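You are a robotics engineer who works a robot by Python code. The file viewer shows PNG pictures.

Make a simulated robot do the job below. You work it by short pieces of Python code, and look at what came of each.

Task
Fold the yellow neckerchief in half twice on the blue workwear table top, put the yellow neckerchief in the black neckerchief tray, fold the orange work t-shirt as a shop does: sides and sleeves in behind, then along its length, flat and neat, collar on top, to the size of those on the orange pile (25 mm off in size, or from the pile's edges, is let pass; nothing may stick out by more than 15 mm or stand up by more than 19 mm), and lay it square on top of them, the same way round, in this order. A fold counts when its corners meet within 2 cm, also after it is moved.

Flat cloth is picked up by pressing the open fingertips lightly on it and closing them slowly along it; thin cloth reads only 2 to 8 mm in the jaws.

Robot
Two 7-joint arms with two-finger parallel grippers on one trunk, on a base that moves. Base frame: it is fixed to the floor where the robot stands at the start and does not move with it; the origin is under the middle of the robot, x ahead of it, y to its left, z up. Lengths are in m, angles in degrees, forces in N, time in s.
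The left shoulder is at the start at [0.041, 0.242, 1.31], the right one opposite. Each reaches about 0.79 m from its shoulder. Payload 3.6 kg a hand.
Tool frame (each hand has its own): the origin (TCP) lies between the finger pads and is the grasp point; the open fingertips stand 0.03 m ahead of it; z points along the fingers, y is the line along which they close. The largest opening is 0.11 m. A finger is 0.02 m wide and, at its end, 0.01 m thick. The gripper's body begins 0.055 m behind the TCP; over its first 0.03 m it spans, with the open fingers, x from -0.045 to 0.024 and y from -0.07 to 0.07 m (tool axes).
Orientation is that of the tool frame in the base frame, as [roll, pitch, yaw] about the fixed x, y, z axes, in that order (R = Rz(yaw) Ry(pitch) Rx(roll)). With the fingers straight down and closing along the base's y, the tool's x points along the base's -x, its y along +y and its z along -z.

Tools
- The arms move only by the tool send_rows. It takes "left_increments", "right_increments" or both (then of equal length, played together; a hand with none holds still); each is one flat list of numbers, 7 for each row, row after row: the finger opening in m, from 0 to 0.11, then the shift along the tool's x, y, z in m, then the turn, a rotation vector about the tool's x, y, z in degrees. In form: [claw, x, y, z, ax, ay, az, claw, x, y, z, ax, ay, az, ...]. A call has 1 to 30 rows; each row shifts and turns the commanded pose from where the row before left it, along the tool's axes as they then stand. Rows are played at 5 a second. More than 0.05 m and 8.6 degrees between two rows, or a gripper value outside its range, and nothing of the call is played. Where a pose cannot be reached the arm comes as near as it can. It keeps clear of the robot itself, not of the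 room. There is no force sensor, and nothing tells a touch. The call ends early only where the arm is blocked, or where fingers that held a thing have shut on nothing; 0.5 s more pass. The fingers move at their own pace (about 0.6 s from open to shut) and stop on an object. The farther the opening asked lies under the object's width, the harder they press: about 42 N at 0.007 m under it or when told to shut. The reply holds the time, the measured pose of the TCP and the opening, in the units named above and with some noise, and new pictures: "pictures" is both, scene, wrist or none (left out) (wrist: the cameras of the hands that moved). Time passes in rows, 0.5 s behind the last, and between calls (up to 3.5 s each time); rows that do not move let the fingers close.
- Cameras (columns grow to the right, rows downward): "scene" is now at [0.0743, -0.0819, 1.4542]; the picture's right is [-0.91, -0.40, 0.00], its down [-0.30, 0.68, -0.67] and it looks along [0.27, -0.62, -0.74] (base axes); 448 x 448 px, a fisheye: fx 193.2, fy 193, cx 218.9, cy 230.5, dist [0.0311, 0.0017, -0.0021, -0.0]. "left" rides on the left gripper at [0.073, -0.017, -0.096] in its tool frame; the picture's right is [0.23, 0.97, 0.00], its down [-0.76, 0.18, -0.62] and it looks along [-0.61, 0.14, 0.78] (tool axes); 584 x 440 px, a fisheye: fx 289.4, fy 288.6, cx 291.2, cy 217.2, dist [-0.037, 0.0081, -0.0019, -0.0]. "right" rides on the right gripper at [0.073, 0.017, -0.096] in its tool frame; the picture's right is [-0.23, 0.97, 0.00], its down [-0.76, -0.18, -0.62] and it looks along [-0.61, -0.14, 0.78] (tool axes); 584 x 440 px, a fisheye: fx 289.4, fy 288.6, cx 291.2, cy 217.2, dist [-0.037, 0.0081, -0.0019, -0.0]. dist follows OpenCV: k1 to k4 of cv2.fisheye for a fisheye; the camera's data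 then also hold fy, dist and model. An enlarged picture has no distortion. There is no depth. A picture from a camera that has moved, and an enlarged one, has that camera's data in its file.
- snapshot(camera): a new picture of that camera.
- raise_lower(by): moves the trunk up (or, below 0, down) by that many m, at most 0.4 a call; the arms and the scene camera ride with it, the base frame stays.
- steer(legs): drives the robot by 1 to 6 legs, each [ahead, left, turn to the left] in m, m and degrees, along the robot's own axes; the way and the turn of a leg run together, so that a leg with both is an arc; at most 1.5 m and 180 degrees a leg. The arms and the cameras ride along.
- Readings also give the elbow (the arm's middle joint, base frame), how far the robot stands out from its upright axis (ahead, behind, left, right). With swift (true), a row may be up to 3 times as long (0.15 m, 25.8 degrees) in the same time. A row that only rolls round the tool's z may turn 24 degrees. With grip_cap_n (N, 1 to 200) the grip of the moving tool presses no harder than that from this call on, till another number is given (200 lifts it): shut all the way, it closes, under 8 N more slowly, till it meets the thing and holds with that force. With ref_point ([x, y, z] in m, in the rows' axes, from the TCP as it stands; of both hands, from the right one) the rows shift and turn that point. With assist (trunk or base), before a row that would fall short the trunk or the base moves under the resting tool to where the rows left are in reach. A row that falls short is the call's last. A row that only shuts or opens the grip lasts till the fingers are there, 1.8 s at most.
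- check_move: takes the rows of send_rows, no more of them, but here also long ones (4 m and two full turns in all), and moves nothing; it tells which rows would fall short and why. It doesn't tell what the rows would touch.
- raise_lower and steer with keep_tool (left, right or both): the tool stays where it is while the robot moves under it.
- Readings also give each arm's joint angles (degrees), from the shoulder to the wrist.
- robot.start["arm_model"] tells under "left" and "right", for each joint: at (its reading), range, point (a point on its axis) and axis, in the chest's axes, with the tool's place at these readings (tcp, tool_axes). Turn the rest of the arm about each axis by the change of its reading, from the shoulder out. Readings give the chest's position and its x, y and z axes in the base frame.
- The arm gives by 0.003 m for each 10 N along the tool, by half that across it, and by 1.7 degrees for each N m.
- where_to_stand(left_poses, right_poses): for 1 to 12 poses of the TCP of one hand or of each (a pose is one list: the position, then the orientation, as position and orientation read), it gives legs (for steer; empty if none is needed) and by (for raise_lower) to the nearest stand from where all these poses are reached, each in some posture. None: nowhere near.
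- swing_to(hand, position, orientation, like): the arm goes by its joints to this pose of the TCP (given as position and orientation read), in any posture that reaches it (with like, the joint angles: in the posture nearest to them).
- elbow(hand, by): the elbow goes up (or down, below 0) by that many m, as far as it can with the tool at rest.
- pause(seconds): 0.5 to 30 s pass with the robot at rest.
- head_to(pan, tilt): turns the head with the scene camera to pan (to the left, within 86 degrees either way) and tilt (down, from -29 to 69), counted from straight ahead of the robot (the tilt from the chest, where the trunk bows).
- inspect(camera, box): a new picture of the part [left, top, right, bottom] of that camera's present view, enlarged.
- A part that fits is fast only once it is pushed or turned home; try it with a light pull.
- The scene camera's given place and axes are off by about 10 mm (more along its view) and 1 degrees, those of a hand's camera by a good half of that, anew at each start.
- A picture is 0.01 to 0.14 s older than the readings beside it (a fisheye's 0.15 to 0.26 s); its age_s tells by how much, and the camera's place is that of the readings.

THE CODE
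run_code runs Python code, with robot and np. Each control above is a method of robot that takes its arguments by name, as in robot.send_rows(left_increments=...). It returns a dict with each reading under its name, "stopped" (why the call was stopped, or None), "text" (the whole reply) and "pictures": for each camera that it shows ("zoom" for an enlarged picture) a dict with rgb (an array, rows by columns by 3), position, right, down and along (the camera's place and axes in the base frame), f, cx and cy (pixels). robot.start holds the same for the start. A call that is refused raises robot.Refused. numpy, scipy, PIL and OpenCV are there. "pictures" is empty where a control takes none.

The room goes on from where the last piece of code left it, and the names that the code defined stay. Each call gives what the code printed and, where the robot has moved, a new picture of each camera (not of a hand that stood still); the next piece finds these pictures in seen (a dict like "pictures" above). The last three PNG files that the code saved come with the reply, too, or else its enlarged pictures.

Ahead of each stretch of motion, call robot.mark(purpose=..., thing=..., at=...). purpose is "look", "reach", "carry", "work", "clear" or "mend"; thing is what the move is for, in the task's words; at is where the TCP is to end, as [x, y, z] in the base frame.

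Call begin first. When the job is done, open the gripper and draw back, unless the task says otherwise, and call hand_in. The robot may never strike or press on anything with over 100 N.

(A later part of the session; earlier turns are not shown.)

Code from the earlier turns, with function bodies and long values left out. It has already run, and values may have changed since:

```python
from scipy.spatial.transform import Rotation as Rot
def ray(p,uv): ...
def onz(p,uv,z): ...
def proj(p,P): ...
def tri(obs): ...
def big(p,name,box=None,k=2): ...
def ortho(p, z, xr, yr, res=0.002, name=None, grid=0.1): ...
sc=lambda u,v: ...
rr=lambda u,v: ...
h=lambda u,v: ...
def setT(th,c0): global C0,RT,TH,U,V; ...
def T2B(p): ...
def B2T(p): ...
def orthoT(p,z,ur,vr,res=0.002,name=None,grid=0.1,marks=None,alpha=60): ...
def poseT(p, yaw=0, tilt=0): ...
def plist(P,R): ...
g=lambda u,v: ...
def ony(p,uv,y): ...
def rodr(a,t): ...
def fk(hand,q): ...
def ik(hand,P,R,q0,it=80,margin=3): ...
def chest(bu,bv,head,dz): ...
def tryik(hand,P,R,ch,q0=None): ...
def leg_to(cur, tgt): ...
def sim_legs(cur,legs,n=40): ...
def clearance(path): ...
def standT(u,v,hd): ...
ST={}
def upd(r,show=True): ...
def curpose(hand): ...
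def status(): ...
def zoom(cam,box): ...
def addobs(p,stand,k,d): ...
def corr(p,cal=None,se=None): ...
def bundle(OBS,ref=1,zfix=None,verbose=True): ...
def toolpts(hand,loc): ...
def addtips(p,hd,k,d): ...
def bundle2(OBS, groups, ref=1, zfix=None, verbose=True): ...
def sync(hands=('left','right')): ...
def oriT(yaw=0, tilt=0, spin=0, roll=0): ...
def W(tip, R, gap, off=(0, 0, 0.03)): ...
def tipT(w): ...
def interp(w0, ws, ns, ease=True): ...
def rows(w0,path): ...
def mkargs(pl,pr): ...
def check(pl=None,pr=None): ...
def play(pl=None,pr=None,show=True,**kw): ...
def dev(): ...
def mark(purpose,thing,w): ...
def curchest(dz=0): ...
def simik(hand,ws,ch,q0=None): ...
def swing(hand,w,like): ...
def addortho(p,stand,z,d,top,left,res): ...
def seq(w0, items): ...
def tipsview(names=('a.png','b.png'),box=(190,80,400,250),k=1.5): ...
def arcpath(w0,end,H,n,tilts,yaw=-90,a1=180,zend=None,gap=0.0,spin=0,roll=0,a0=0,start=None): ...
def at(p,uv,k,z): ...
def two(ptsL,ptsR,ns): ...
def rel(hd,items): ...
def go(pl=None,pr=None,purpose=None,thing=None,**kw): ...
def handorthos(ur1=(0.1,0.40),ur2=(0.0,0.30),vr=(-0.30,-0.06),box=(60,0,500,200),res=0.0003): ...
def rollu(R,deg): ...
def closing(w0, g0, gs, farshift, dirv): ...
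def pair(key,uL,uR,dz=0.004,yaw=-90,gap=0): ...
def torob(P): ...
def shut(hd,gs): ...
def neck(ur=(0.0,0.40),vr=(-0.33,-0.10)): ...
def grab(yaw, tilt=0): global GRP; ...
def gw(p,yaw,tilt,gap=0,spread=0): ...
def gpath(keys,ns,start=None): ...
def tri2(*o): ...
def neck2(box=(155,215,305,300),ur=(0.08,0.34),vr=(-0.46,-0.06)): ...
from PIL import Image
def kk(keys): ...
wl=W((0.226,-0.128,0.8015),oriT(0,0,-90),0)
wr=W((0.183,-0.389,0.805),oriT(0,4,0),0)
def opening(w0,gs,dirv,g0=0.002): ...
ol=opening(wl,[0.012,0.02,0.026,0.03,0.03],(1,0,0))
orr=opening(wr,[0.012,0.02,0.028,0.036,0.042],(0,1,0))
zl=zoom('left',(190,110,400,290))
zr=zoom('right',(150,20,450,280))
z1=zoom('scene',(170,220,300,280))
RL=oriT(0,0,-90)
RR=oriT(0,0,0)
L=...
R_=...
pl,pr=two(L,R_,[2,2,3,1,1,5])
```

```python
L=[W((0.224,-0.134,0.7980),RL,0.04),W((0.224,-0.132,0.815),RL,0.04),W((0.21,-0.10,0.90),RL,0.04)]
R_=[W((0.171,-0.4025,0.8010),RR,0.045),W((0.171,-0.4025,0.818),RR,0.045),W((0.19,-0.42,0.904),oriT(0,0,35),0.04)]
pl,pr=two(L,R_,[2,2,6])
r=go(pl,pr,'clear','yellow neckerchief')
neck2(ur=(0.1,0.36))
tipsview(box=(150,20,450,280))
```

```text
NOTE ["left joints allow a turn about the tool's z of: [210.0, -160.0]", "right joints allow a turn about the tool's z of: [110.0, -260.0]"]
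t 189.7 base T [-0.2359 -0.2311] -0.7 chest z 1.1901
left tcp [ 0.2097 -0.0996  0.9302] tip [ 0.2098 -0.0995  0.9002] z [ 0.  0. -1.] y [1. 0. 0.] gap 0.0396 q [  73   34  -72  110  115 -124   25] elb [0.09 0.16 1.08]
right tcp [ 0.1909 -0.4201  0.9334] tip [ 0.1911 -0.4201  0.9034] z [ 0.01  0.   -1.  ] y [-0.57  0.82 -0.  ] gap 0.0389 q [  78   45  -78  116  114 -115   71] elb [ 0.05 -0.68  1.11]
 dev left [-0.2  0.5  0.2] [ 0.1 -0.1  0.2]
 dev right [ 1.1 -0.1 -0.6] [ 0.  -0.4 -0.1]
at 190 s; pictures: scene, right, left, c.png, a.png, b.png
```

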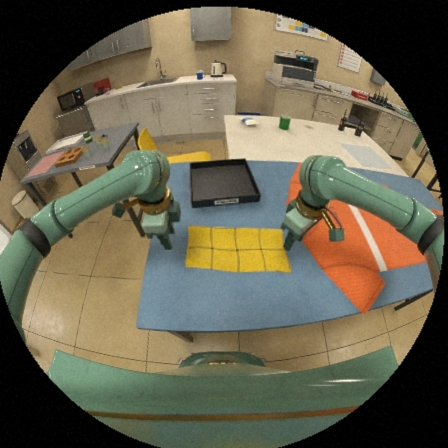

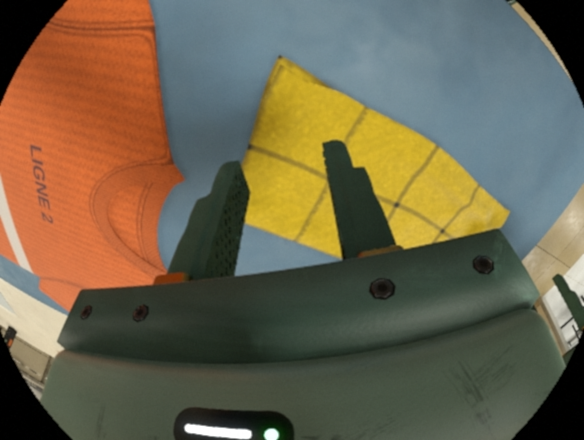

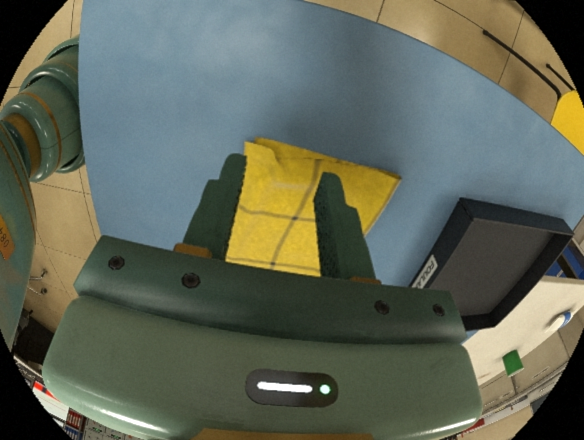

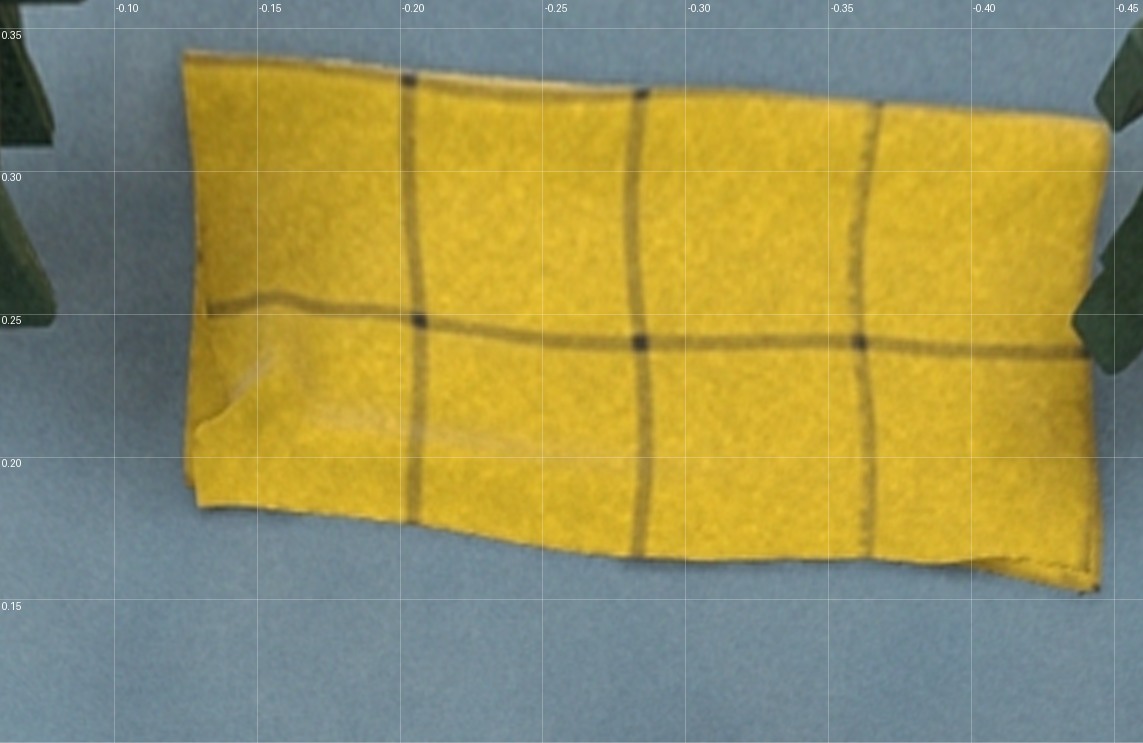

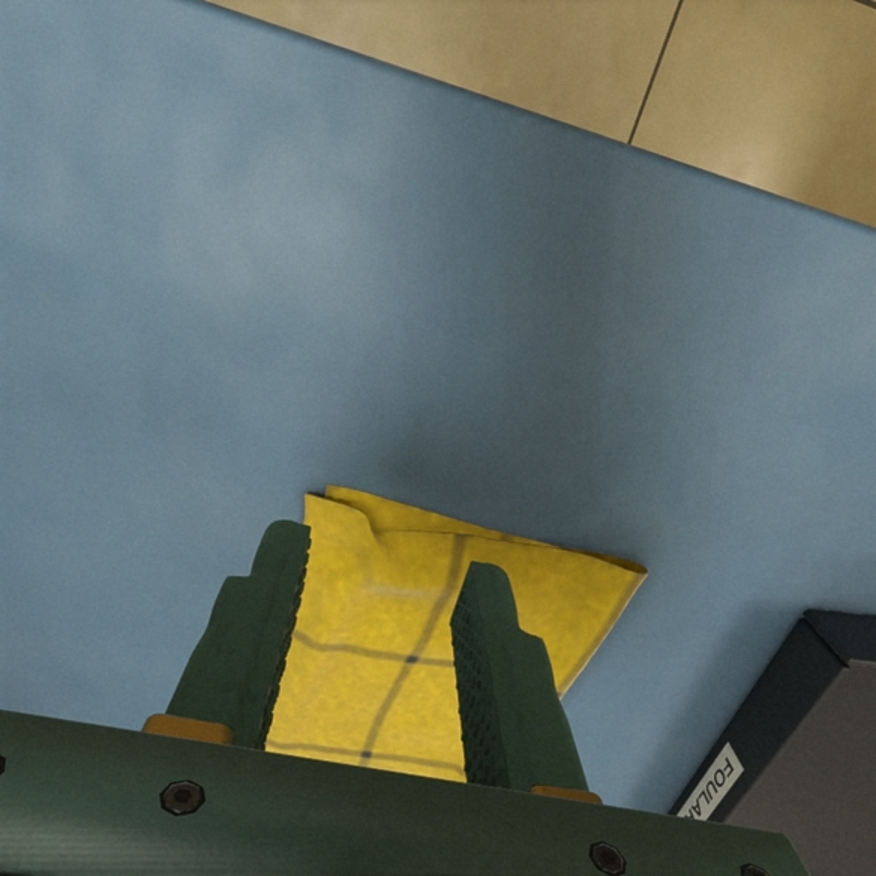

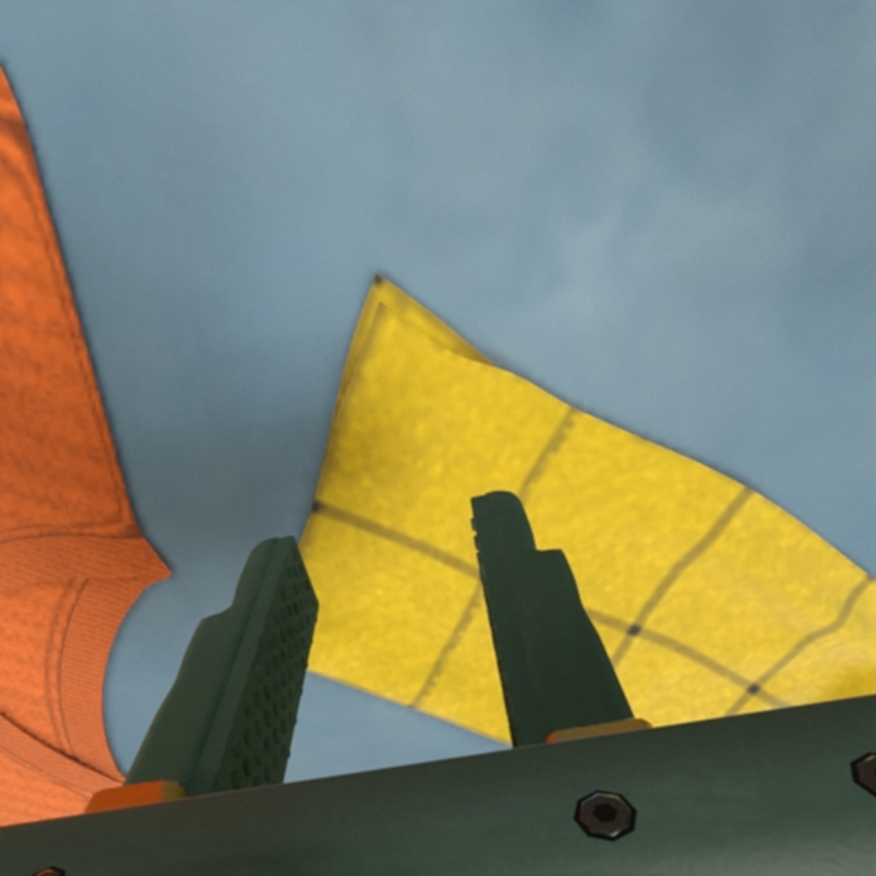

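```python
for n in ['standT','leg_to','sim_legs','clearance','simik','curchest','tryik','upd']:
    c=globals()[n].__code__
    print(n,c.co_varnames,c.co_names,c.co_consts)
print({k:v for k,v in ST.items() if 'robot' in k or 'chest' in k or 'trunk' in k or 'stand' in k})
print(curchest())
print(standT(0.262,0.26,-90))
```

```text
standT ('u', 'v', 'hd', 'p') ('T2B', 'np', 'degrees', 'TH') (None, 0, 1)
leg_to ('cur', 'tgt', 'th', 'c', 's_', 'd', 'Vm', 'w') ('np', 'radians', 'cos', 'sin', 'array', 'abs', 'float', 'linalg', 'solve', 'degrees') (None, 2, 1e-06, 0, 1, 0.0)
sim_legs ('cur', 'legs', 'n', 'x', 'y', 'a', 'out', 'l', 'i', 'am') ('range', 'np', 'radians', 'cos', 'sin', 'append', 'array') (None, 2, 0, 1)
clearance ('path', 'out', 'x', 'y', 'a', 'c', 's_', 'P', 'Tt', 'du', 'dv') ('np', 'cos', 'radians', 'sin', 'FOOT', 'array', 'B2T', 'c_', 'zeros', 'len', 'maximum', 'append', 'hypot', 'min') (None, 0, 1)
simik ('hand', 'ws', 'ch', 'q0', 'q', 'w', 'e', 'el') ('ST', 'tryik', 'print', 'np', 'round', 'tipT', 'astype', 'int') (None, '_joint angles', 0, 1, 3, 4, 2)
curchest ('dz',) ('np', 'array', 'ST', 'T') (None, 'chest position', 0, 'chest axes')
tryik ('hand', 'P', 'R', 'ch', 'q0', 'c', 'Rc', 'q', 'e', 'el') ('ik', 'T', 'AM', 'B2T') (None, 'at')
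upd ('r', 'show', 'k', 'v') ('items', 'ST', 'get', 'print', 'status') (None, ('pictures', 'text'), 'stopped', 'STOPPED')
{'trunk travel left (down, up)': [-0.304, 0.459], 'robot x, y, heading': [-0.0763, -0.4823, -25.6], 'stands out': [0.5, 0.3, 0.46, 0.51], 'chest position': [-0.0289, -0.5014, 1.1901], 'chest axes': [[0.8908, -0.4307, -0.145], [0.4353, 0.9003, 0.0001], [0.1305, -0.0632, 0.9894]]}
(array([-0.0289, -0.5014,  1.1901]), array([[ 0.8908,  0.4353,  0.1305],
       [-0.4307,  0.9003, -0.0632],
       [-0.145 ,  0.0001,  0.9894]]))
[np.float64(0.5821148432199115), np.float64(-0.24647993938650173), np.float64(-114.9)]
at 190 s; pictures: none, as the robot has not moved
```

```python
def chest_at(u,v,hd,dz):
    xs=np.interp(dz,[-0.2,-0.12,0],[0.084,0.055,0.022]); pt=np.interp(dz,[-0.2,-0.12,0],[12.9,8.3,3.4])
    s_=standT(u,v,hd); Rz=Rot.from_euler('z',s_[2],degrees=True).as_matrix()
    return (np.array([s_[0],s_[1],1.311+dz])+Rz@np.array([xs,0,0]), Rz@Rot.from_euler('y',pt,degrees=True).as_matrix())
print(chest_at(-0.2359,-0.2311,-0.7,-0.12))
cur=ST['robot x, y, heading']
for via,tg in [((-0.25,0.27,-50),(0.262,0.25,-90)),((-0.23,0.27,-48),(0.262,0.25,-90)),((-0.2,0.28,-50),(0.262,0.25,-90))]:
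    l1=leg_to(cur,standT(*via)); l2=leg_to(standT(*via),standT(*tg))
    path=sim_legs(cur,[l1,l2]); cl_=clearance(path)
    print(np.round(l1,3),np.round(l2,3),np.round(np.min(cl_),3), np.argmin(cl_))
def pair(uc,v,z_,t,gap=0,half=0.05,lean=3,yaw=-90):
    d=np.array([-np.sin(np.radians(yaw)),np.cos(np.radians(yaw))])
    return (W((uc+half*d[0],v+half*d[1],z_),oriT(yaw,t,-90,-lean),gap), W((uc-half*d[0],v-half*d[1],z_+0.004),oriT(yaw,t,90,lean),gap))
a_,b_=pair(0.262,-0.17,0.8,0)
print(B2T(a_[0]),tipT(a_),B2T(b_[0]),tipT(b_))
keys=[(-0.17,0.80,0),(-0.19,0.95,5),(-0.18,1.09,15),(-0.15,1.06,15),(-0.31,0.93,10),(-0.22,0.86,-15),(-0.19,0.805,-25)]
for dz in (-0.12,-0.06):
    print('dz',dz)
    ch=chest_at(0.262,0.25,-90,dz)
    simik('left',[pair(0.262,*k)[0] for k in keys],ch)
    simik('right',[pair(0.262,*k)[1] for k in keys],ch)
print([ (j['range']) for j in robot.start['arm_model']['left']['joints']] if 'joints' in robot.start['arm_model']['left'] else robot.start['arm_model']['left'])
```

```text
(array([-0.0267, -0.5061,  1.191 ]), array([[ 0.8924,  0.4321,  0.1302],
       [-0.4276,  0.9018, -0.0624],
       [-0.1444,  0.    ,  0.9895]]))
[ -0.234   0.461 -49.3  ] [  0.198   0.484 -40.   ] 0.03 0
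[ -0.207   0.472 -47.3  ] [  0.199   0.462 -42.   ] 0.03 0
[ -0.192   0.492 -49.3  ] [  0.19    0.433 -40.   ] 0.029 0
[ 0.3136 -0.17    0.83  ] [ 0.312 -0.17   0.8  ] [ 0.2104 -0.17    0.834 ] [ 0.212 -0.17   0.804]
dz -0.12
left [ 0.312 -0.17   0.8  ] [  59   21  -73  102   93 -115   21] 0.0 [ 0.59 -0.06  1.  ]
left [ 0.312 -0.19   0.95 ] [  79   22  -72  110  117 -128   38] 0.0001 [ 0.6  -0.11  1.1 ]
left [ 0.312 -0.18   1.09 ] [ 101   23  -71  116  134 -132   49] 0.0001 [ 0.6  -0.12  1.21]
left [ 0.312 -0.15   1.06 ] [  99   23  -73  124  131 -130   55] 0.0 [ 0.6  -0.12  1.2 ]
left [ 0.312 -0.31   0.93 ] [  72   12  -58   84   98 -128   12] 0.0001 [ 0.55 -0.11  1.06]
left [ 0.312 -0.22   0.86 ] [  67   13  -64   79  120 -133   19] 0.0 [ 0.55 -0.1   1.04]
left [ 0.312 -0.19   0.805] [  62   10  -64   70  121 -133   13] 0.0002 [ 0.53 -0.08  1.01]
right [ 0.212 -0.17   0.804] [  62   22  -77  102   94 -111   21] 0.0 [-0.07 -0.07  1.02]
right [ 0.212 -0.19   0.954] [  82   23  -75  110  117 -124   36] 0.0 [-0.08 -0.11  1.11]
right [ 0.212 -0.18   1.094] [ 104   23  -73  116  134 -128   47] 0.0 [-0.08 -0.12  1.23]
right [ 0.212 -0.15   1.064] [ 102   24  -75  124  131 -126   52] 0.0 [-0.08 -0.12  1.21]
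right [ 0.212 -0.31   0.934] [  75   14  -63   84  100 -123   12] 0.0001 [-0.03 -0.11  1.08]
right [ 0.212 -0.22   0.864] [  70   14  -68   79  121 -129   17] 0.0 [-0.03 -0.1   1.05]
right [ 0.212 -0.19   0.809] [  65   11  -69   70  123 -128   12] 0.0001 [-0.01 -0.09  1.03]
dz -0.06
left [ 0.312 -0.17   0.8  ] [  50   18  -72   90   82 -106    8] 0.0 [ 0.57 -0.03  1.04]
left [ 0.312 -0.19   0.95 ] [  66   21  -69  105  104 -125   28] 0.0 [ 0.59 -0.07  1.11]
left [ 0.312 -0.18   1.09 ] [  87   23  -70  116  123 -133   46] 0.0001 [ 0.6  -0.1   1.21]
left [ 0.312 -0.15   1.06 ] [  84   23  -73  123  119 -132   51] 0.0 [ 0.6  -0.1   1.19]
left [ 0.312 -0.31   0.93 ] [  63    9  -56   76   84 -118    0] 0.0 [ 0.53 -0.08  1.09]
left [ 0.312 -0.22   0.86 ] [  58    7  -58   67  105 -129    5] 0.0 [ 0.52 -0.06  1.07]
left [ 0.312 -0.19   0.805] [  55    2  -57   52  104 -127   -3] 0.0 [ 0.49 -0.05  1.05]
right [ 0.212 -0.17   0.804] [  55   20  -78   91   85 -102   10] 0.0001 [-0.06 -0.04  1.06]
right [ 0.212 -0.19   0.954] [  71   22  -75  105  105 -118   27] 0.0 [-0.07 -0.08  1.13]
right [ 0.212 -0.18   1.094] [  91   24  -74  116  122 -126   43] 0.0 [-0.08 -0.1   1.23]
right [ 0.212 -0.15   1.064] [  88   24  -77  123  118 -125   48] 0.0 [-0.08 -0.1   1.22]
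right [ 0.212 -0.31   0.934] [  68   12  -64   77   89 -112    1] 0.0 [-0.02 -0.09  1.11]
right [ 0.212 -0.22   0.864] [  62   10  -67   68  109 -122    4] 0.0 [-0.01 -0.07  1.09]
right [ 0.212 -0.19   0.809] [  58    5  -67   53  110 -121   -4] 0.0 [ 0.02 -0.06  1.07]
{'at': [76.85, 5.51, -85.95, 102.53, 114.27, -118.56, 135.53], 'range': [[-66.0, 170.0], [-23.0, 147.0], [-147.0, 147.0], [2.0, 144.0], [-164.0, 164.0], [-164.0, 164.0], [-172.0, 172.0]], 'point': [[0.0195, 0.1739, 0.0002], [0.0195, 0.242, 0.0002], [0.1102, 0.251, -0.021], [0.3251, 0.243, -0.069], [0.3438, 0.1482, -0.0664], [0.3236, -0.0457, -0.0477], [0.3271, -0.0454, -0.1026]], 'axis': [[0.0, -1.0, 0.0002], [0.2272, 0.0002, 0.9738], [-0.9694, -0.0959, 0.2262], [-0.22, -0.0706, -0.9729], [0.1036, 0.9901, -0.0952], [-0.6356, 0.6164, 0.4648], [-0.0636, -0.0068, 0.998]], 'slides': [False, False, False, False, False, False, False], 'tcp': [0.3356, -0.0445, -0.2373], 'tool_axes': [[-0.998, 0.003, -0.0636], [0.0026, 1.0, 0.0069], [0.0636, 0.0068, -0.998]]}
at 190 s; pictures: none, as the robot has not moved
```

```python
ps=robot.snapshot(camera='scene')['pictures']['scene']
orthoT([corr(ps)],0.0,(-0.7,1.6),(-0.3,1.7),0.0025,'a.png',grid=0.2)
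```

```text
Traceback (most recent call last):
  File "code103", line 2, in <module>
    orthoT([corr(ps)],0.0,(-0.7,1.6),(-0.3,1.7),0.0025,'a.png',grid=0.2)
            ~~~~^^^^
  File "code16", line 14, in corr
    c=(cal or CAL)[p['cam']];q=dict(p)
                   ~^^^^^^^
KeyError: 'cam'
at 190 s; pictures: none, as the robot has not moved
```

```python
def snap(cam):
    p_=robot.snapshot(camera=cam)['pictures'][cam]; p_=dict(p_); p_['cam']=cam; return p_
ps=snap('scene')
orthoT([corr(ps)],0.0,(-0.7,1.6),(-0.3,1.7),0.0025,'a.png',grid=0.2)
```

```text
at 190 s; pictures: a.png
```

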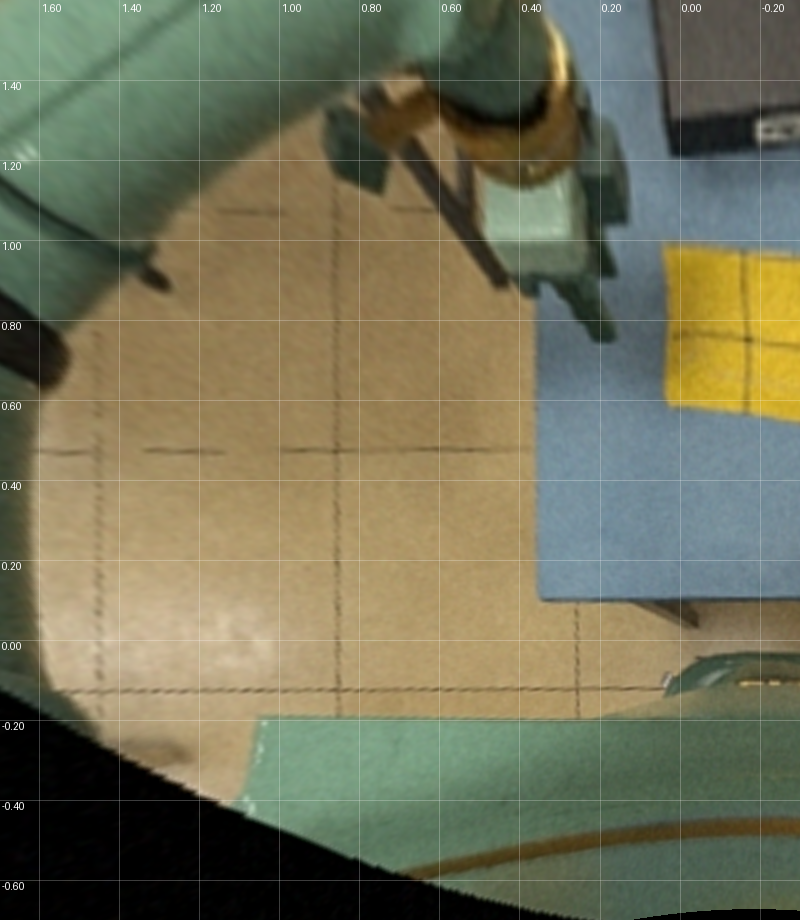

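```python
via,tg=(-0.23,0.27,-48),(0.262,0.255,-90)
l1=leg_to(ST['robot x, y, heading'],standT(*via)); l2=leg_to(standT(*via),standT(*tg))
robot.mark(purpose='reach',thing='yellow neckerchief',at=[float(x) for x in T2B((0.262,-0.17,0.93))])
r=robot.steer(legs=[[float(x) for x in l1],[float(x) for x in l2]]); upd(r); sync()
z1=zoom('scene',(140,170,310,340)); big(z1,'a.png',k=2)
```

```text
t 196.4 base T [0.2571 0.2567] -89.9 chest z 1.1901
left tcp [ 0.3931 -0.1892  0.9296] tip [ 0.3931 -0.1892  0.8996] z [ 0.  0. -1.] y [ 0.02 -1.    0.  ] gap 0.0396 q [  73   34  -72  110  115 -124   25] elb [ 0.65 -0.07  1.08]
right tcp [ 0.0728 -0.1744  0.9331] tip [ 0.0728 -0.1745  0.9031] z [-0. -0. -1.] y [ 0.81  0.58 -0.  ] gap 0.0389 q [  78   45  -78  116  114 -115   71] elb [-0.19 -0.04  1.11]
at 196 s; pictures: scene, right, left, a.png
```

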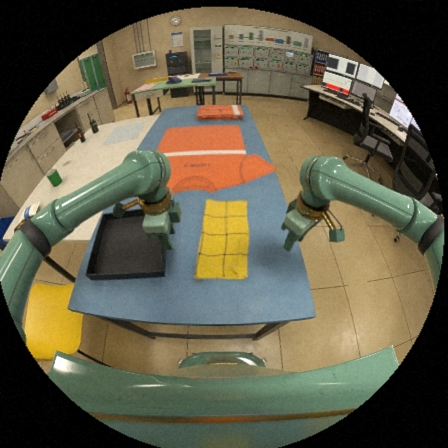

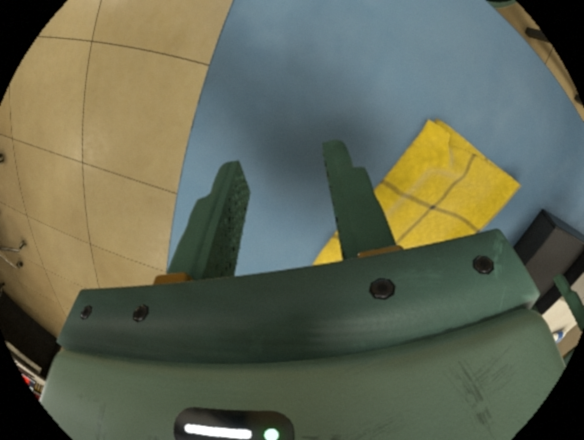

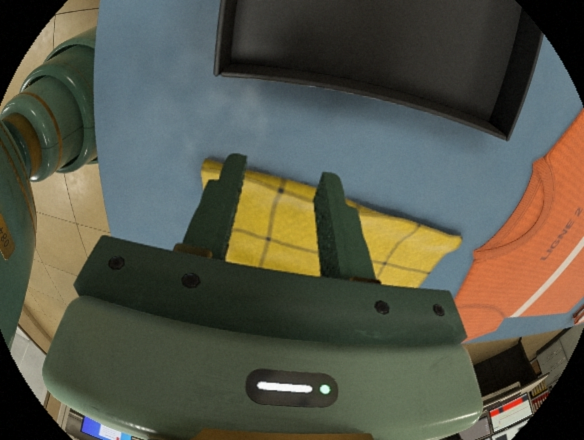

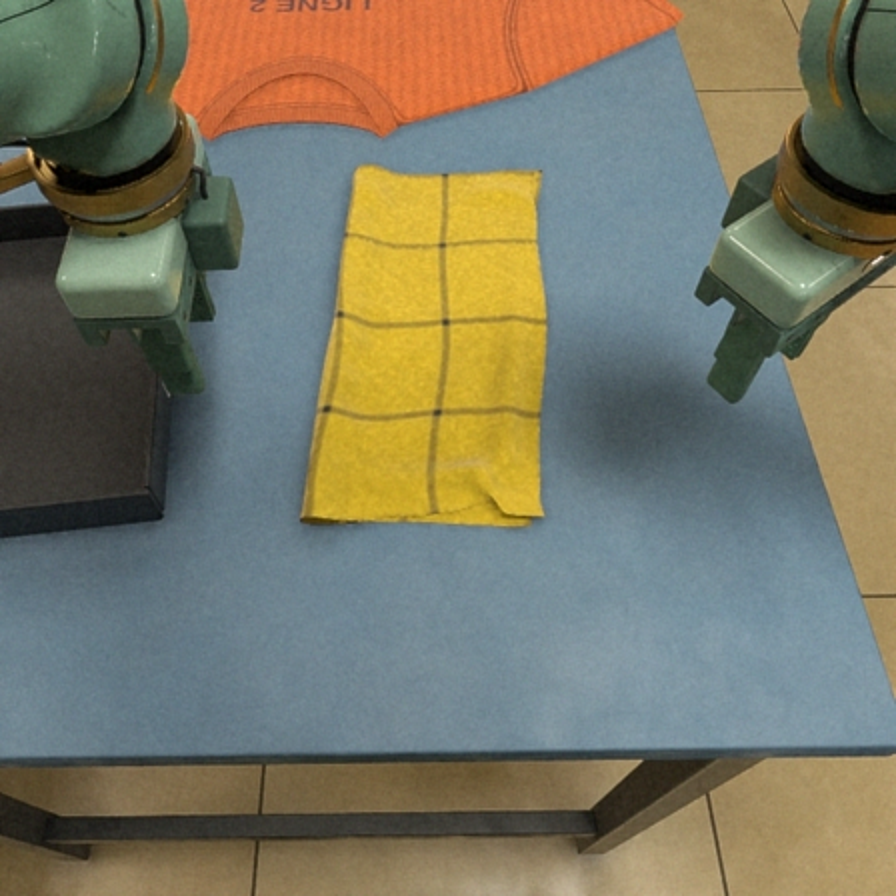

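```python
def neck3(box=(175,185,275,290),ur=(0.13,0.38),vr=(-0.48,-0.08),z_=0.798,name='c.png'):
    p_=zoom('scene',box); orthoT([corr(p_)],z_,ur,vr,0.00035,name,grid=0.05); return p_
z1=neck3()
```

```text
at 196 s; pictures: c.png
```

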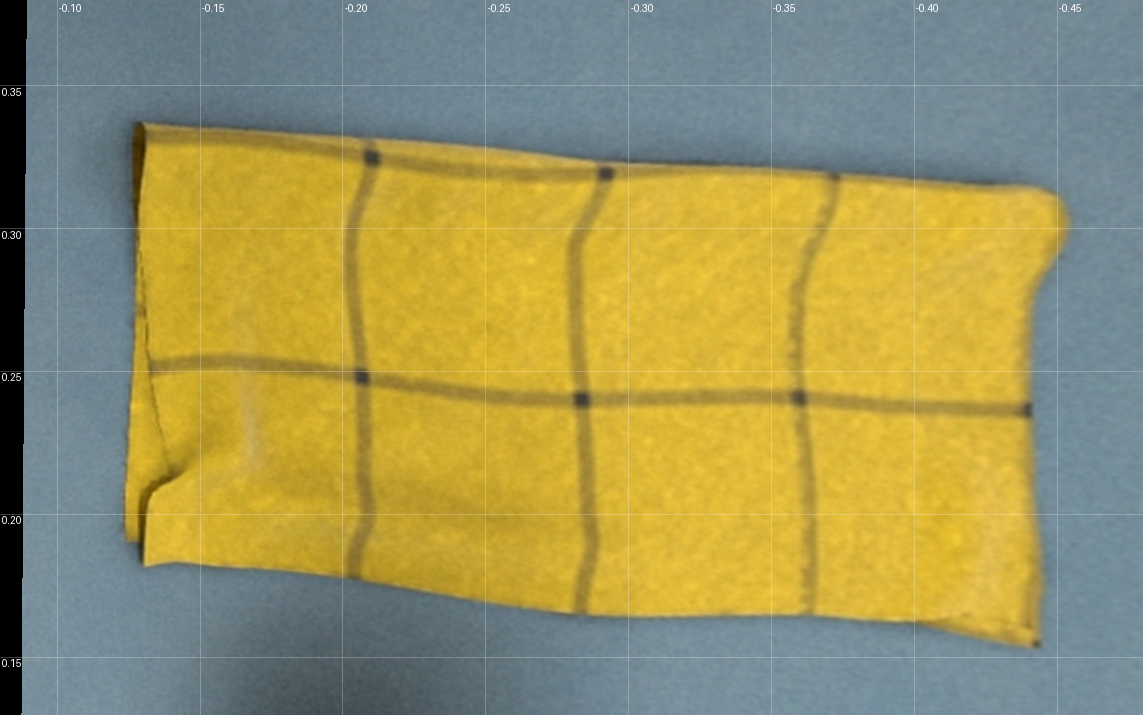

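```python
a0,b0=pair(0.265,-0.168,0.822,0,0.04,half=0.05,lean=3)
a1=W((0.335,-0.175,0.875),oriT(-90,0,-90,-2),0.04); b1=W((0.175,-0.17,0.875),oriT(-90,0,78,2),0.04)
pl,pr=two([a1,a0],[b1,b0],[6,5])
r=go(pl,pr,'reach','yellow neckerchief')
tipsview(box=(150,60,450,300)); z1=zoom('scene',(160,170,290,310)); big(z1,'c.png',k=1.5)
```

```text
NOTE ["left joints allow a turn about the tool's z of: [200.0, -150.0]", "right joints allow a turn about the tool's z of: [150.0, -200.0]"]
t 199.1 base T [0.2572 0.2568] -89.9 chest z 1.1904
left tcp [ 0.3155 -0.1676  0.8517] tip [ 0.314  -0.1675  0.8217] z [-0.05  0.   -1.  ] y [-0. -1. -0.] gap 0.0396 q [  62   23  -74  103   98 -116   23] elb [ 0.59 -0.06  1.02]
right tcp [ 0.2133 -0.1676  0.8558] tip [ 0.2149 -0.1675  0.8258] z [ 0.05  0.   -1.  ] y [0. 1. 0.] gap 0.0389 q [  65   21  -77  102   99 -114   23] elb [-0.07 -0.07  1.03]
 dev left [-1.   0.5 -0.3] [ 0.1 -0.2 -0. ]
 dev right [-0.1  0.5 -0.2] [ 0.1 -0.1 -0.1]
at 199 s; pictures: scene, right, left, a.png, b.png, c.png
```

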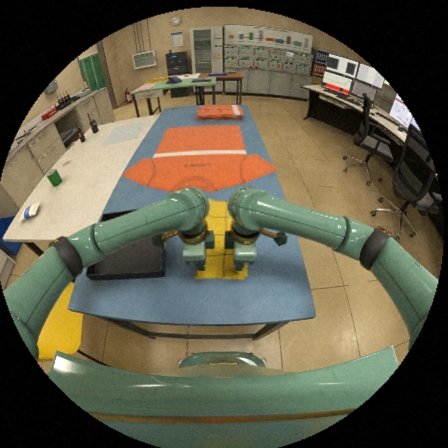

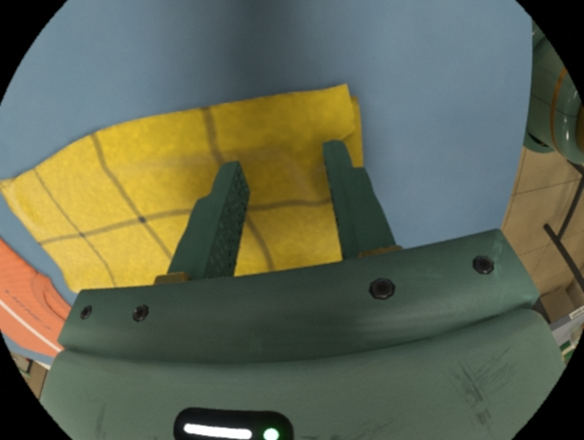

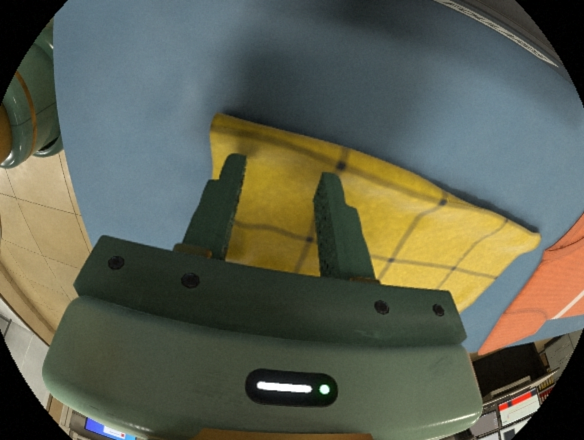

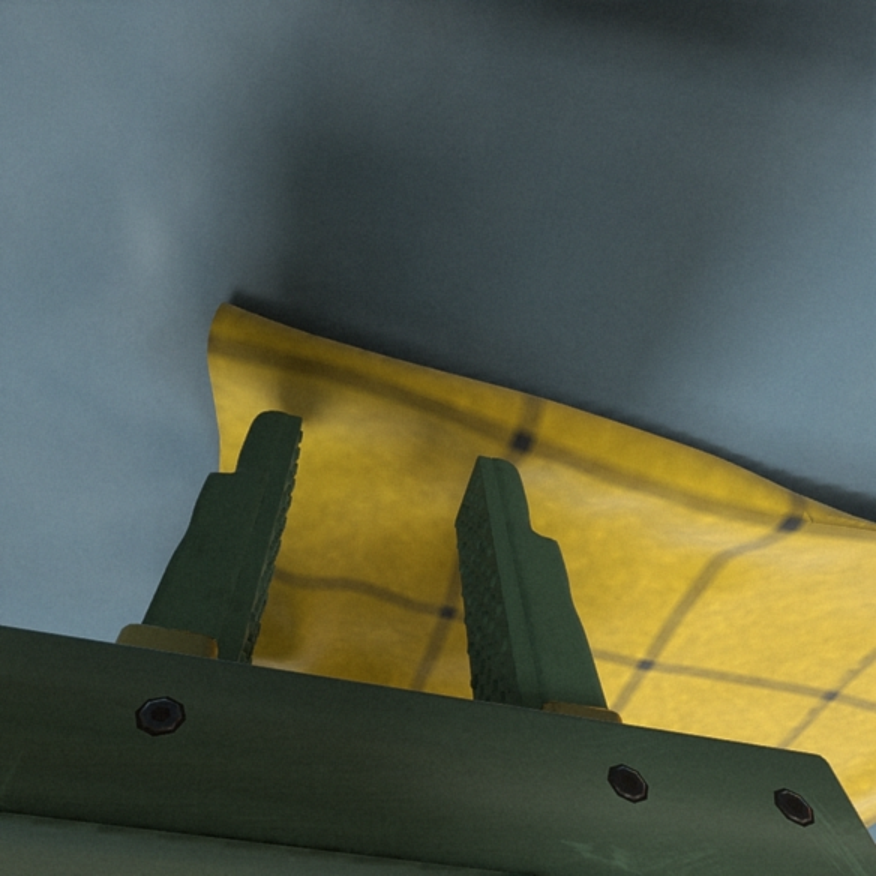

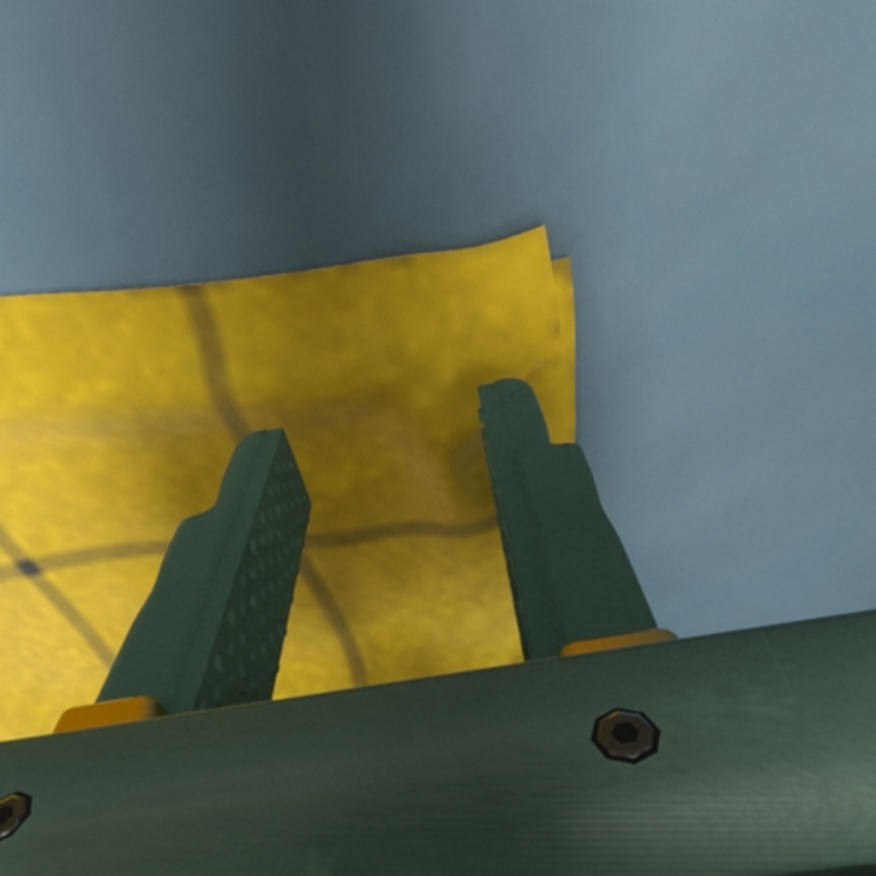

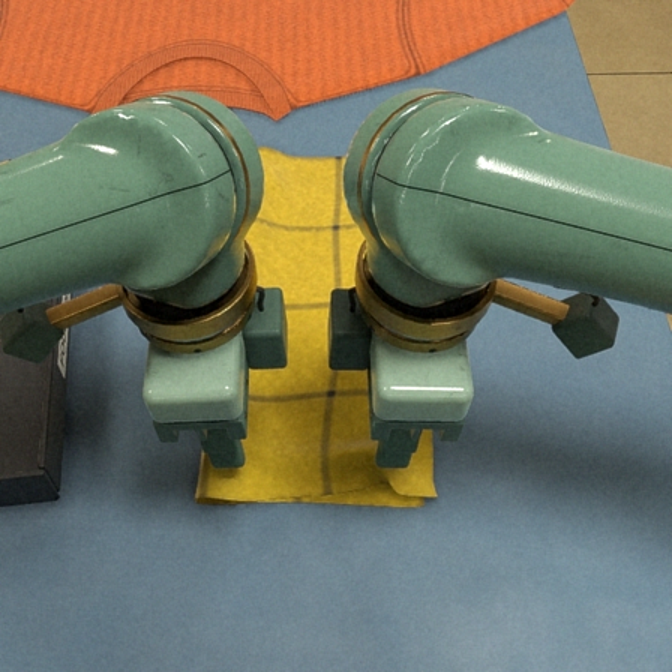

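```python
zl=zoom('left',(150,60,450,300)); zr=zoom('right',(150,60,450,300))
print('L',[at(zl,uv,1.5,0.799).round(4).tolist() for uv in [(228,303),(400,361),(528,396),(218,440)]])
print('R',[at(zr,uv,1.5,0.801).round(4).tolist() for uv in [(545,225),(570,258),(575,420),(190,286)]])
Image.new('RGB',(8,8)).save('a.png')
```

```text
L [[0.3362, -0.1262, 0.799], [0.3322, -0.168, 0.799], [0.3311, -0.2015, 0.799], [0.2987, -0.1259, 0.799]]
R [[0.1852, -0.1283, 0.801], [0.1927, -0.1238, 0.801], [0.2307, -0.125, 0.801], [0.1801, -0.2023, 0.801]]
at 199 s; pictures: a.png
```

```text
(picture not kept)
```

```python
g0=0.04
def pair2(uc,v,zl_,zr_,t,gap=0,half=0.047,lean=2,yaw=-90):
    a_,_=pair(uc,v,zl_,t,gap,half,lean,yaw); _,b_=pair(uc,v,zr_-0.004,t,gap,half,lean,yaw); return a_,b_
a1,b1=pair2(0.2645,-0.167,0.805,0.808,0,g0); a0,b0=pair2(0.2645,-0.167,0.7948,0.798,0,g0)
pl,pr=two([a1,a0],[b1,b0],[2,3])
gs=[0.04,0.035,0.03,0.025,0.02,0.016,0.012,0.006,0,0]
cl=[(a0[0],a0[1],g_) for g_ in gs]; cr=[(b0[0],b0[1],g_) for g_ in gs]
r=go(pl+cl,pr+cr,'reach','yellow neckerchief')
tipsview(box=(150,60,450,300)); z1=zoom('scene',(160,170,290,310)); big(z1,'c.png',k=1.5)
```

```text
NOTE ["left joints allow a turn about the tool's z of: [190.0, -150.0]", "right joints allow a turn about the tool's z of: [150.0, -190.0]"]
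t 202.3 base T [0.2572 0.2568] -89.9 chest z 1.1905
left tcp [ 0.3119 -0.1662  0.8283] tip [ 0.3107 -0.1662  0.7983] z [-0.04  0.   -1.  ] y [-0. -1. -0.] gap 0.002 q [  60   21  -75  100   94 -114   20] elb [ 0.59 -0.06  1.01]
right tcp [ 0.2167 -0.1664  0.8319] tip [ 0.2179 -0.1664  0.8019] z [ 0.04  0.   -1.  ] y [-0.01  1.    0.  ] gap 0.0018 q [  63   20  -78   99   94 -112   21] elb [-0.06 -0.07  1.02]
 dev left [-0.8  0.8  3.5] [ 0.1  0.2 -0.2]
 dev right [0.4 0.6 3.9] [ 0.  -0.2  0.3]
at 202 s; pictures: scene, right, left, a.png, b.png, c.png
```

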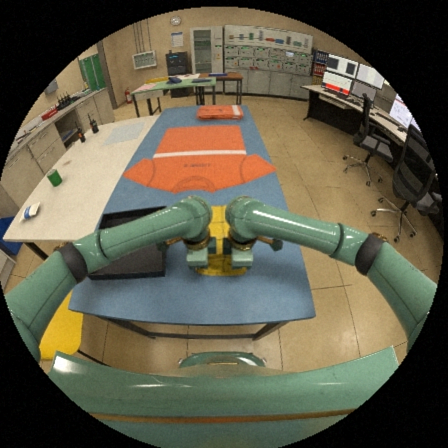

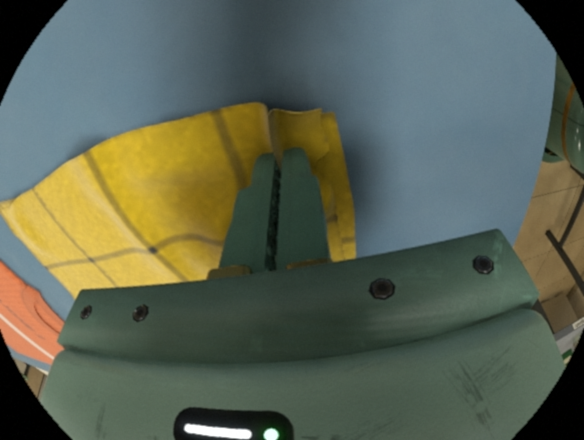

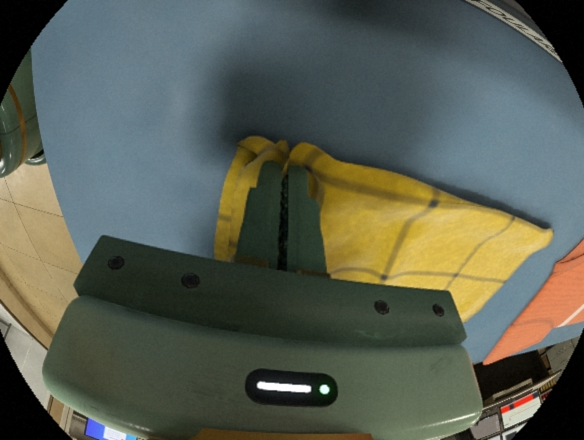

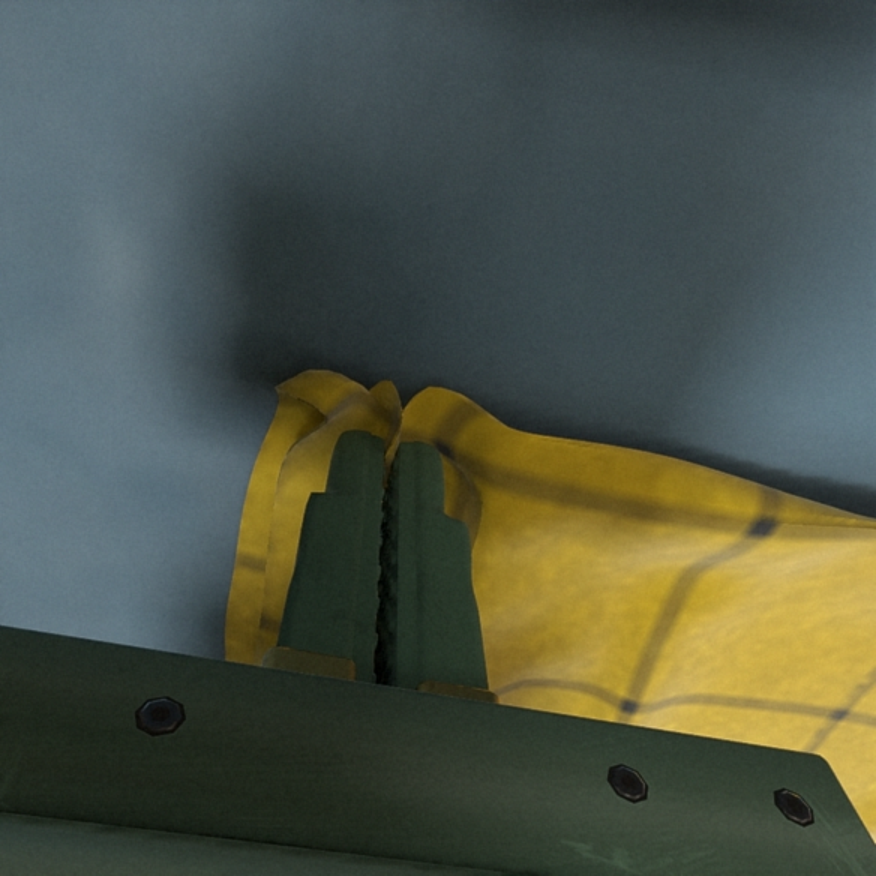

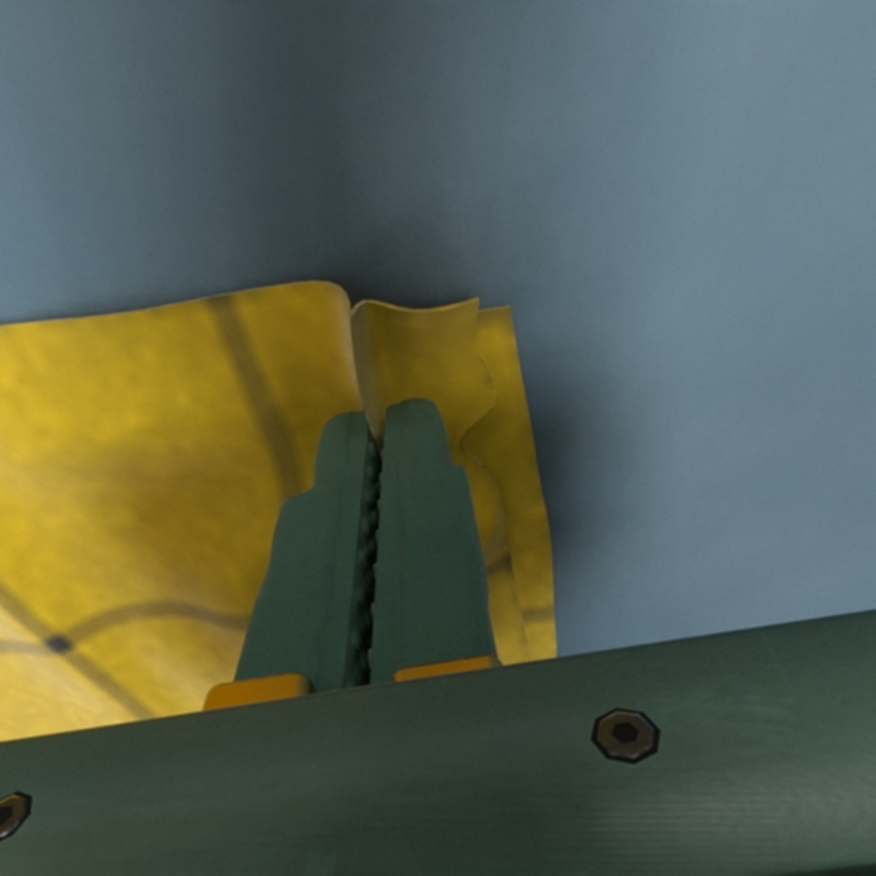

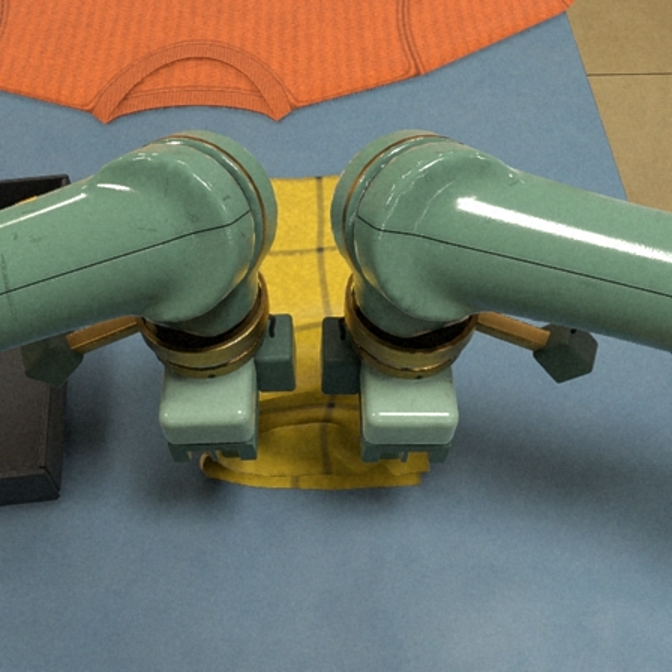

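```python
a1,b1=pair2(0.2645,-0.172,0.84,0.844,0,0)
pl,pr=two([a1],[b1],[4])
r=go(pl,pr,'work','yellow neckerchief')
tipsview(box=(150,60,450,300)); z1=zoom('scene',(160,170,290,310)); big(z1,'c.png',k=1.5)
```

```text
NOTE ["left joints allow a turn about the tool's z of: [200.0, -150.0]", "right joints allow a turn about the tool's z of: [150.0, -200.0]"]
t 203.6 base T [0.2572 0.2568] -89.9 chest z 1.1898
left tcp [ 0.3123 -0.172   0.8696] tip [ 0.3112 -0.172   0.8396] z [-0.04  0.   -1.  ] y [-0. -1. -0.] gap 0.002 q [  66   22  -75  103  102 -118   25] elb [ 0.59 -0.07  1.03]
right tcp [ 0.2161 -0.1719  0.8748] tip [ 0.2172 -0.1718  0.8448] z [ 0.04  0.   -1.  ] y [-0.  1.  0.] gap 0.0018 q [  68   20  -77  102  103 -117   26] elb [-0.06 -0.08  1.04]
 dev left [-0.3  0.  -0.4] [ 0.1  0.1 -0.1]
 dev right [-0.3  0.2  0.8] [ 0.2 -0.1  0.2]
at 204 s; pictures: scene, right, left, a.png, b.png, c.png
```

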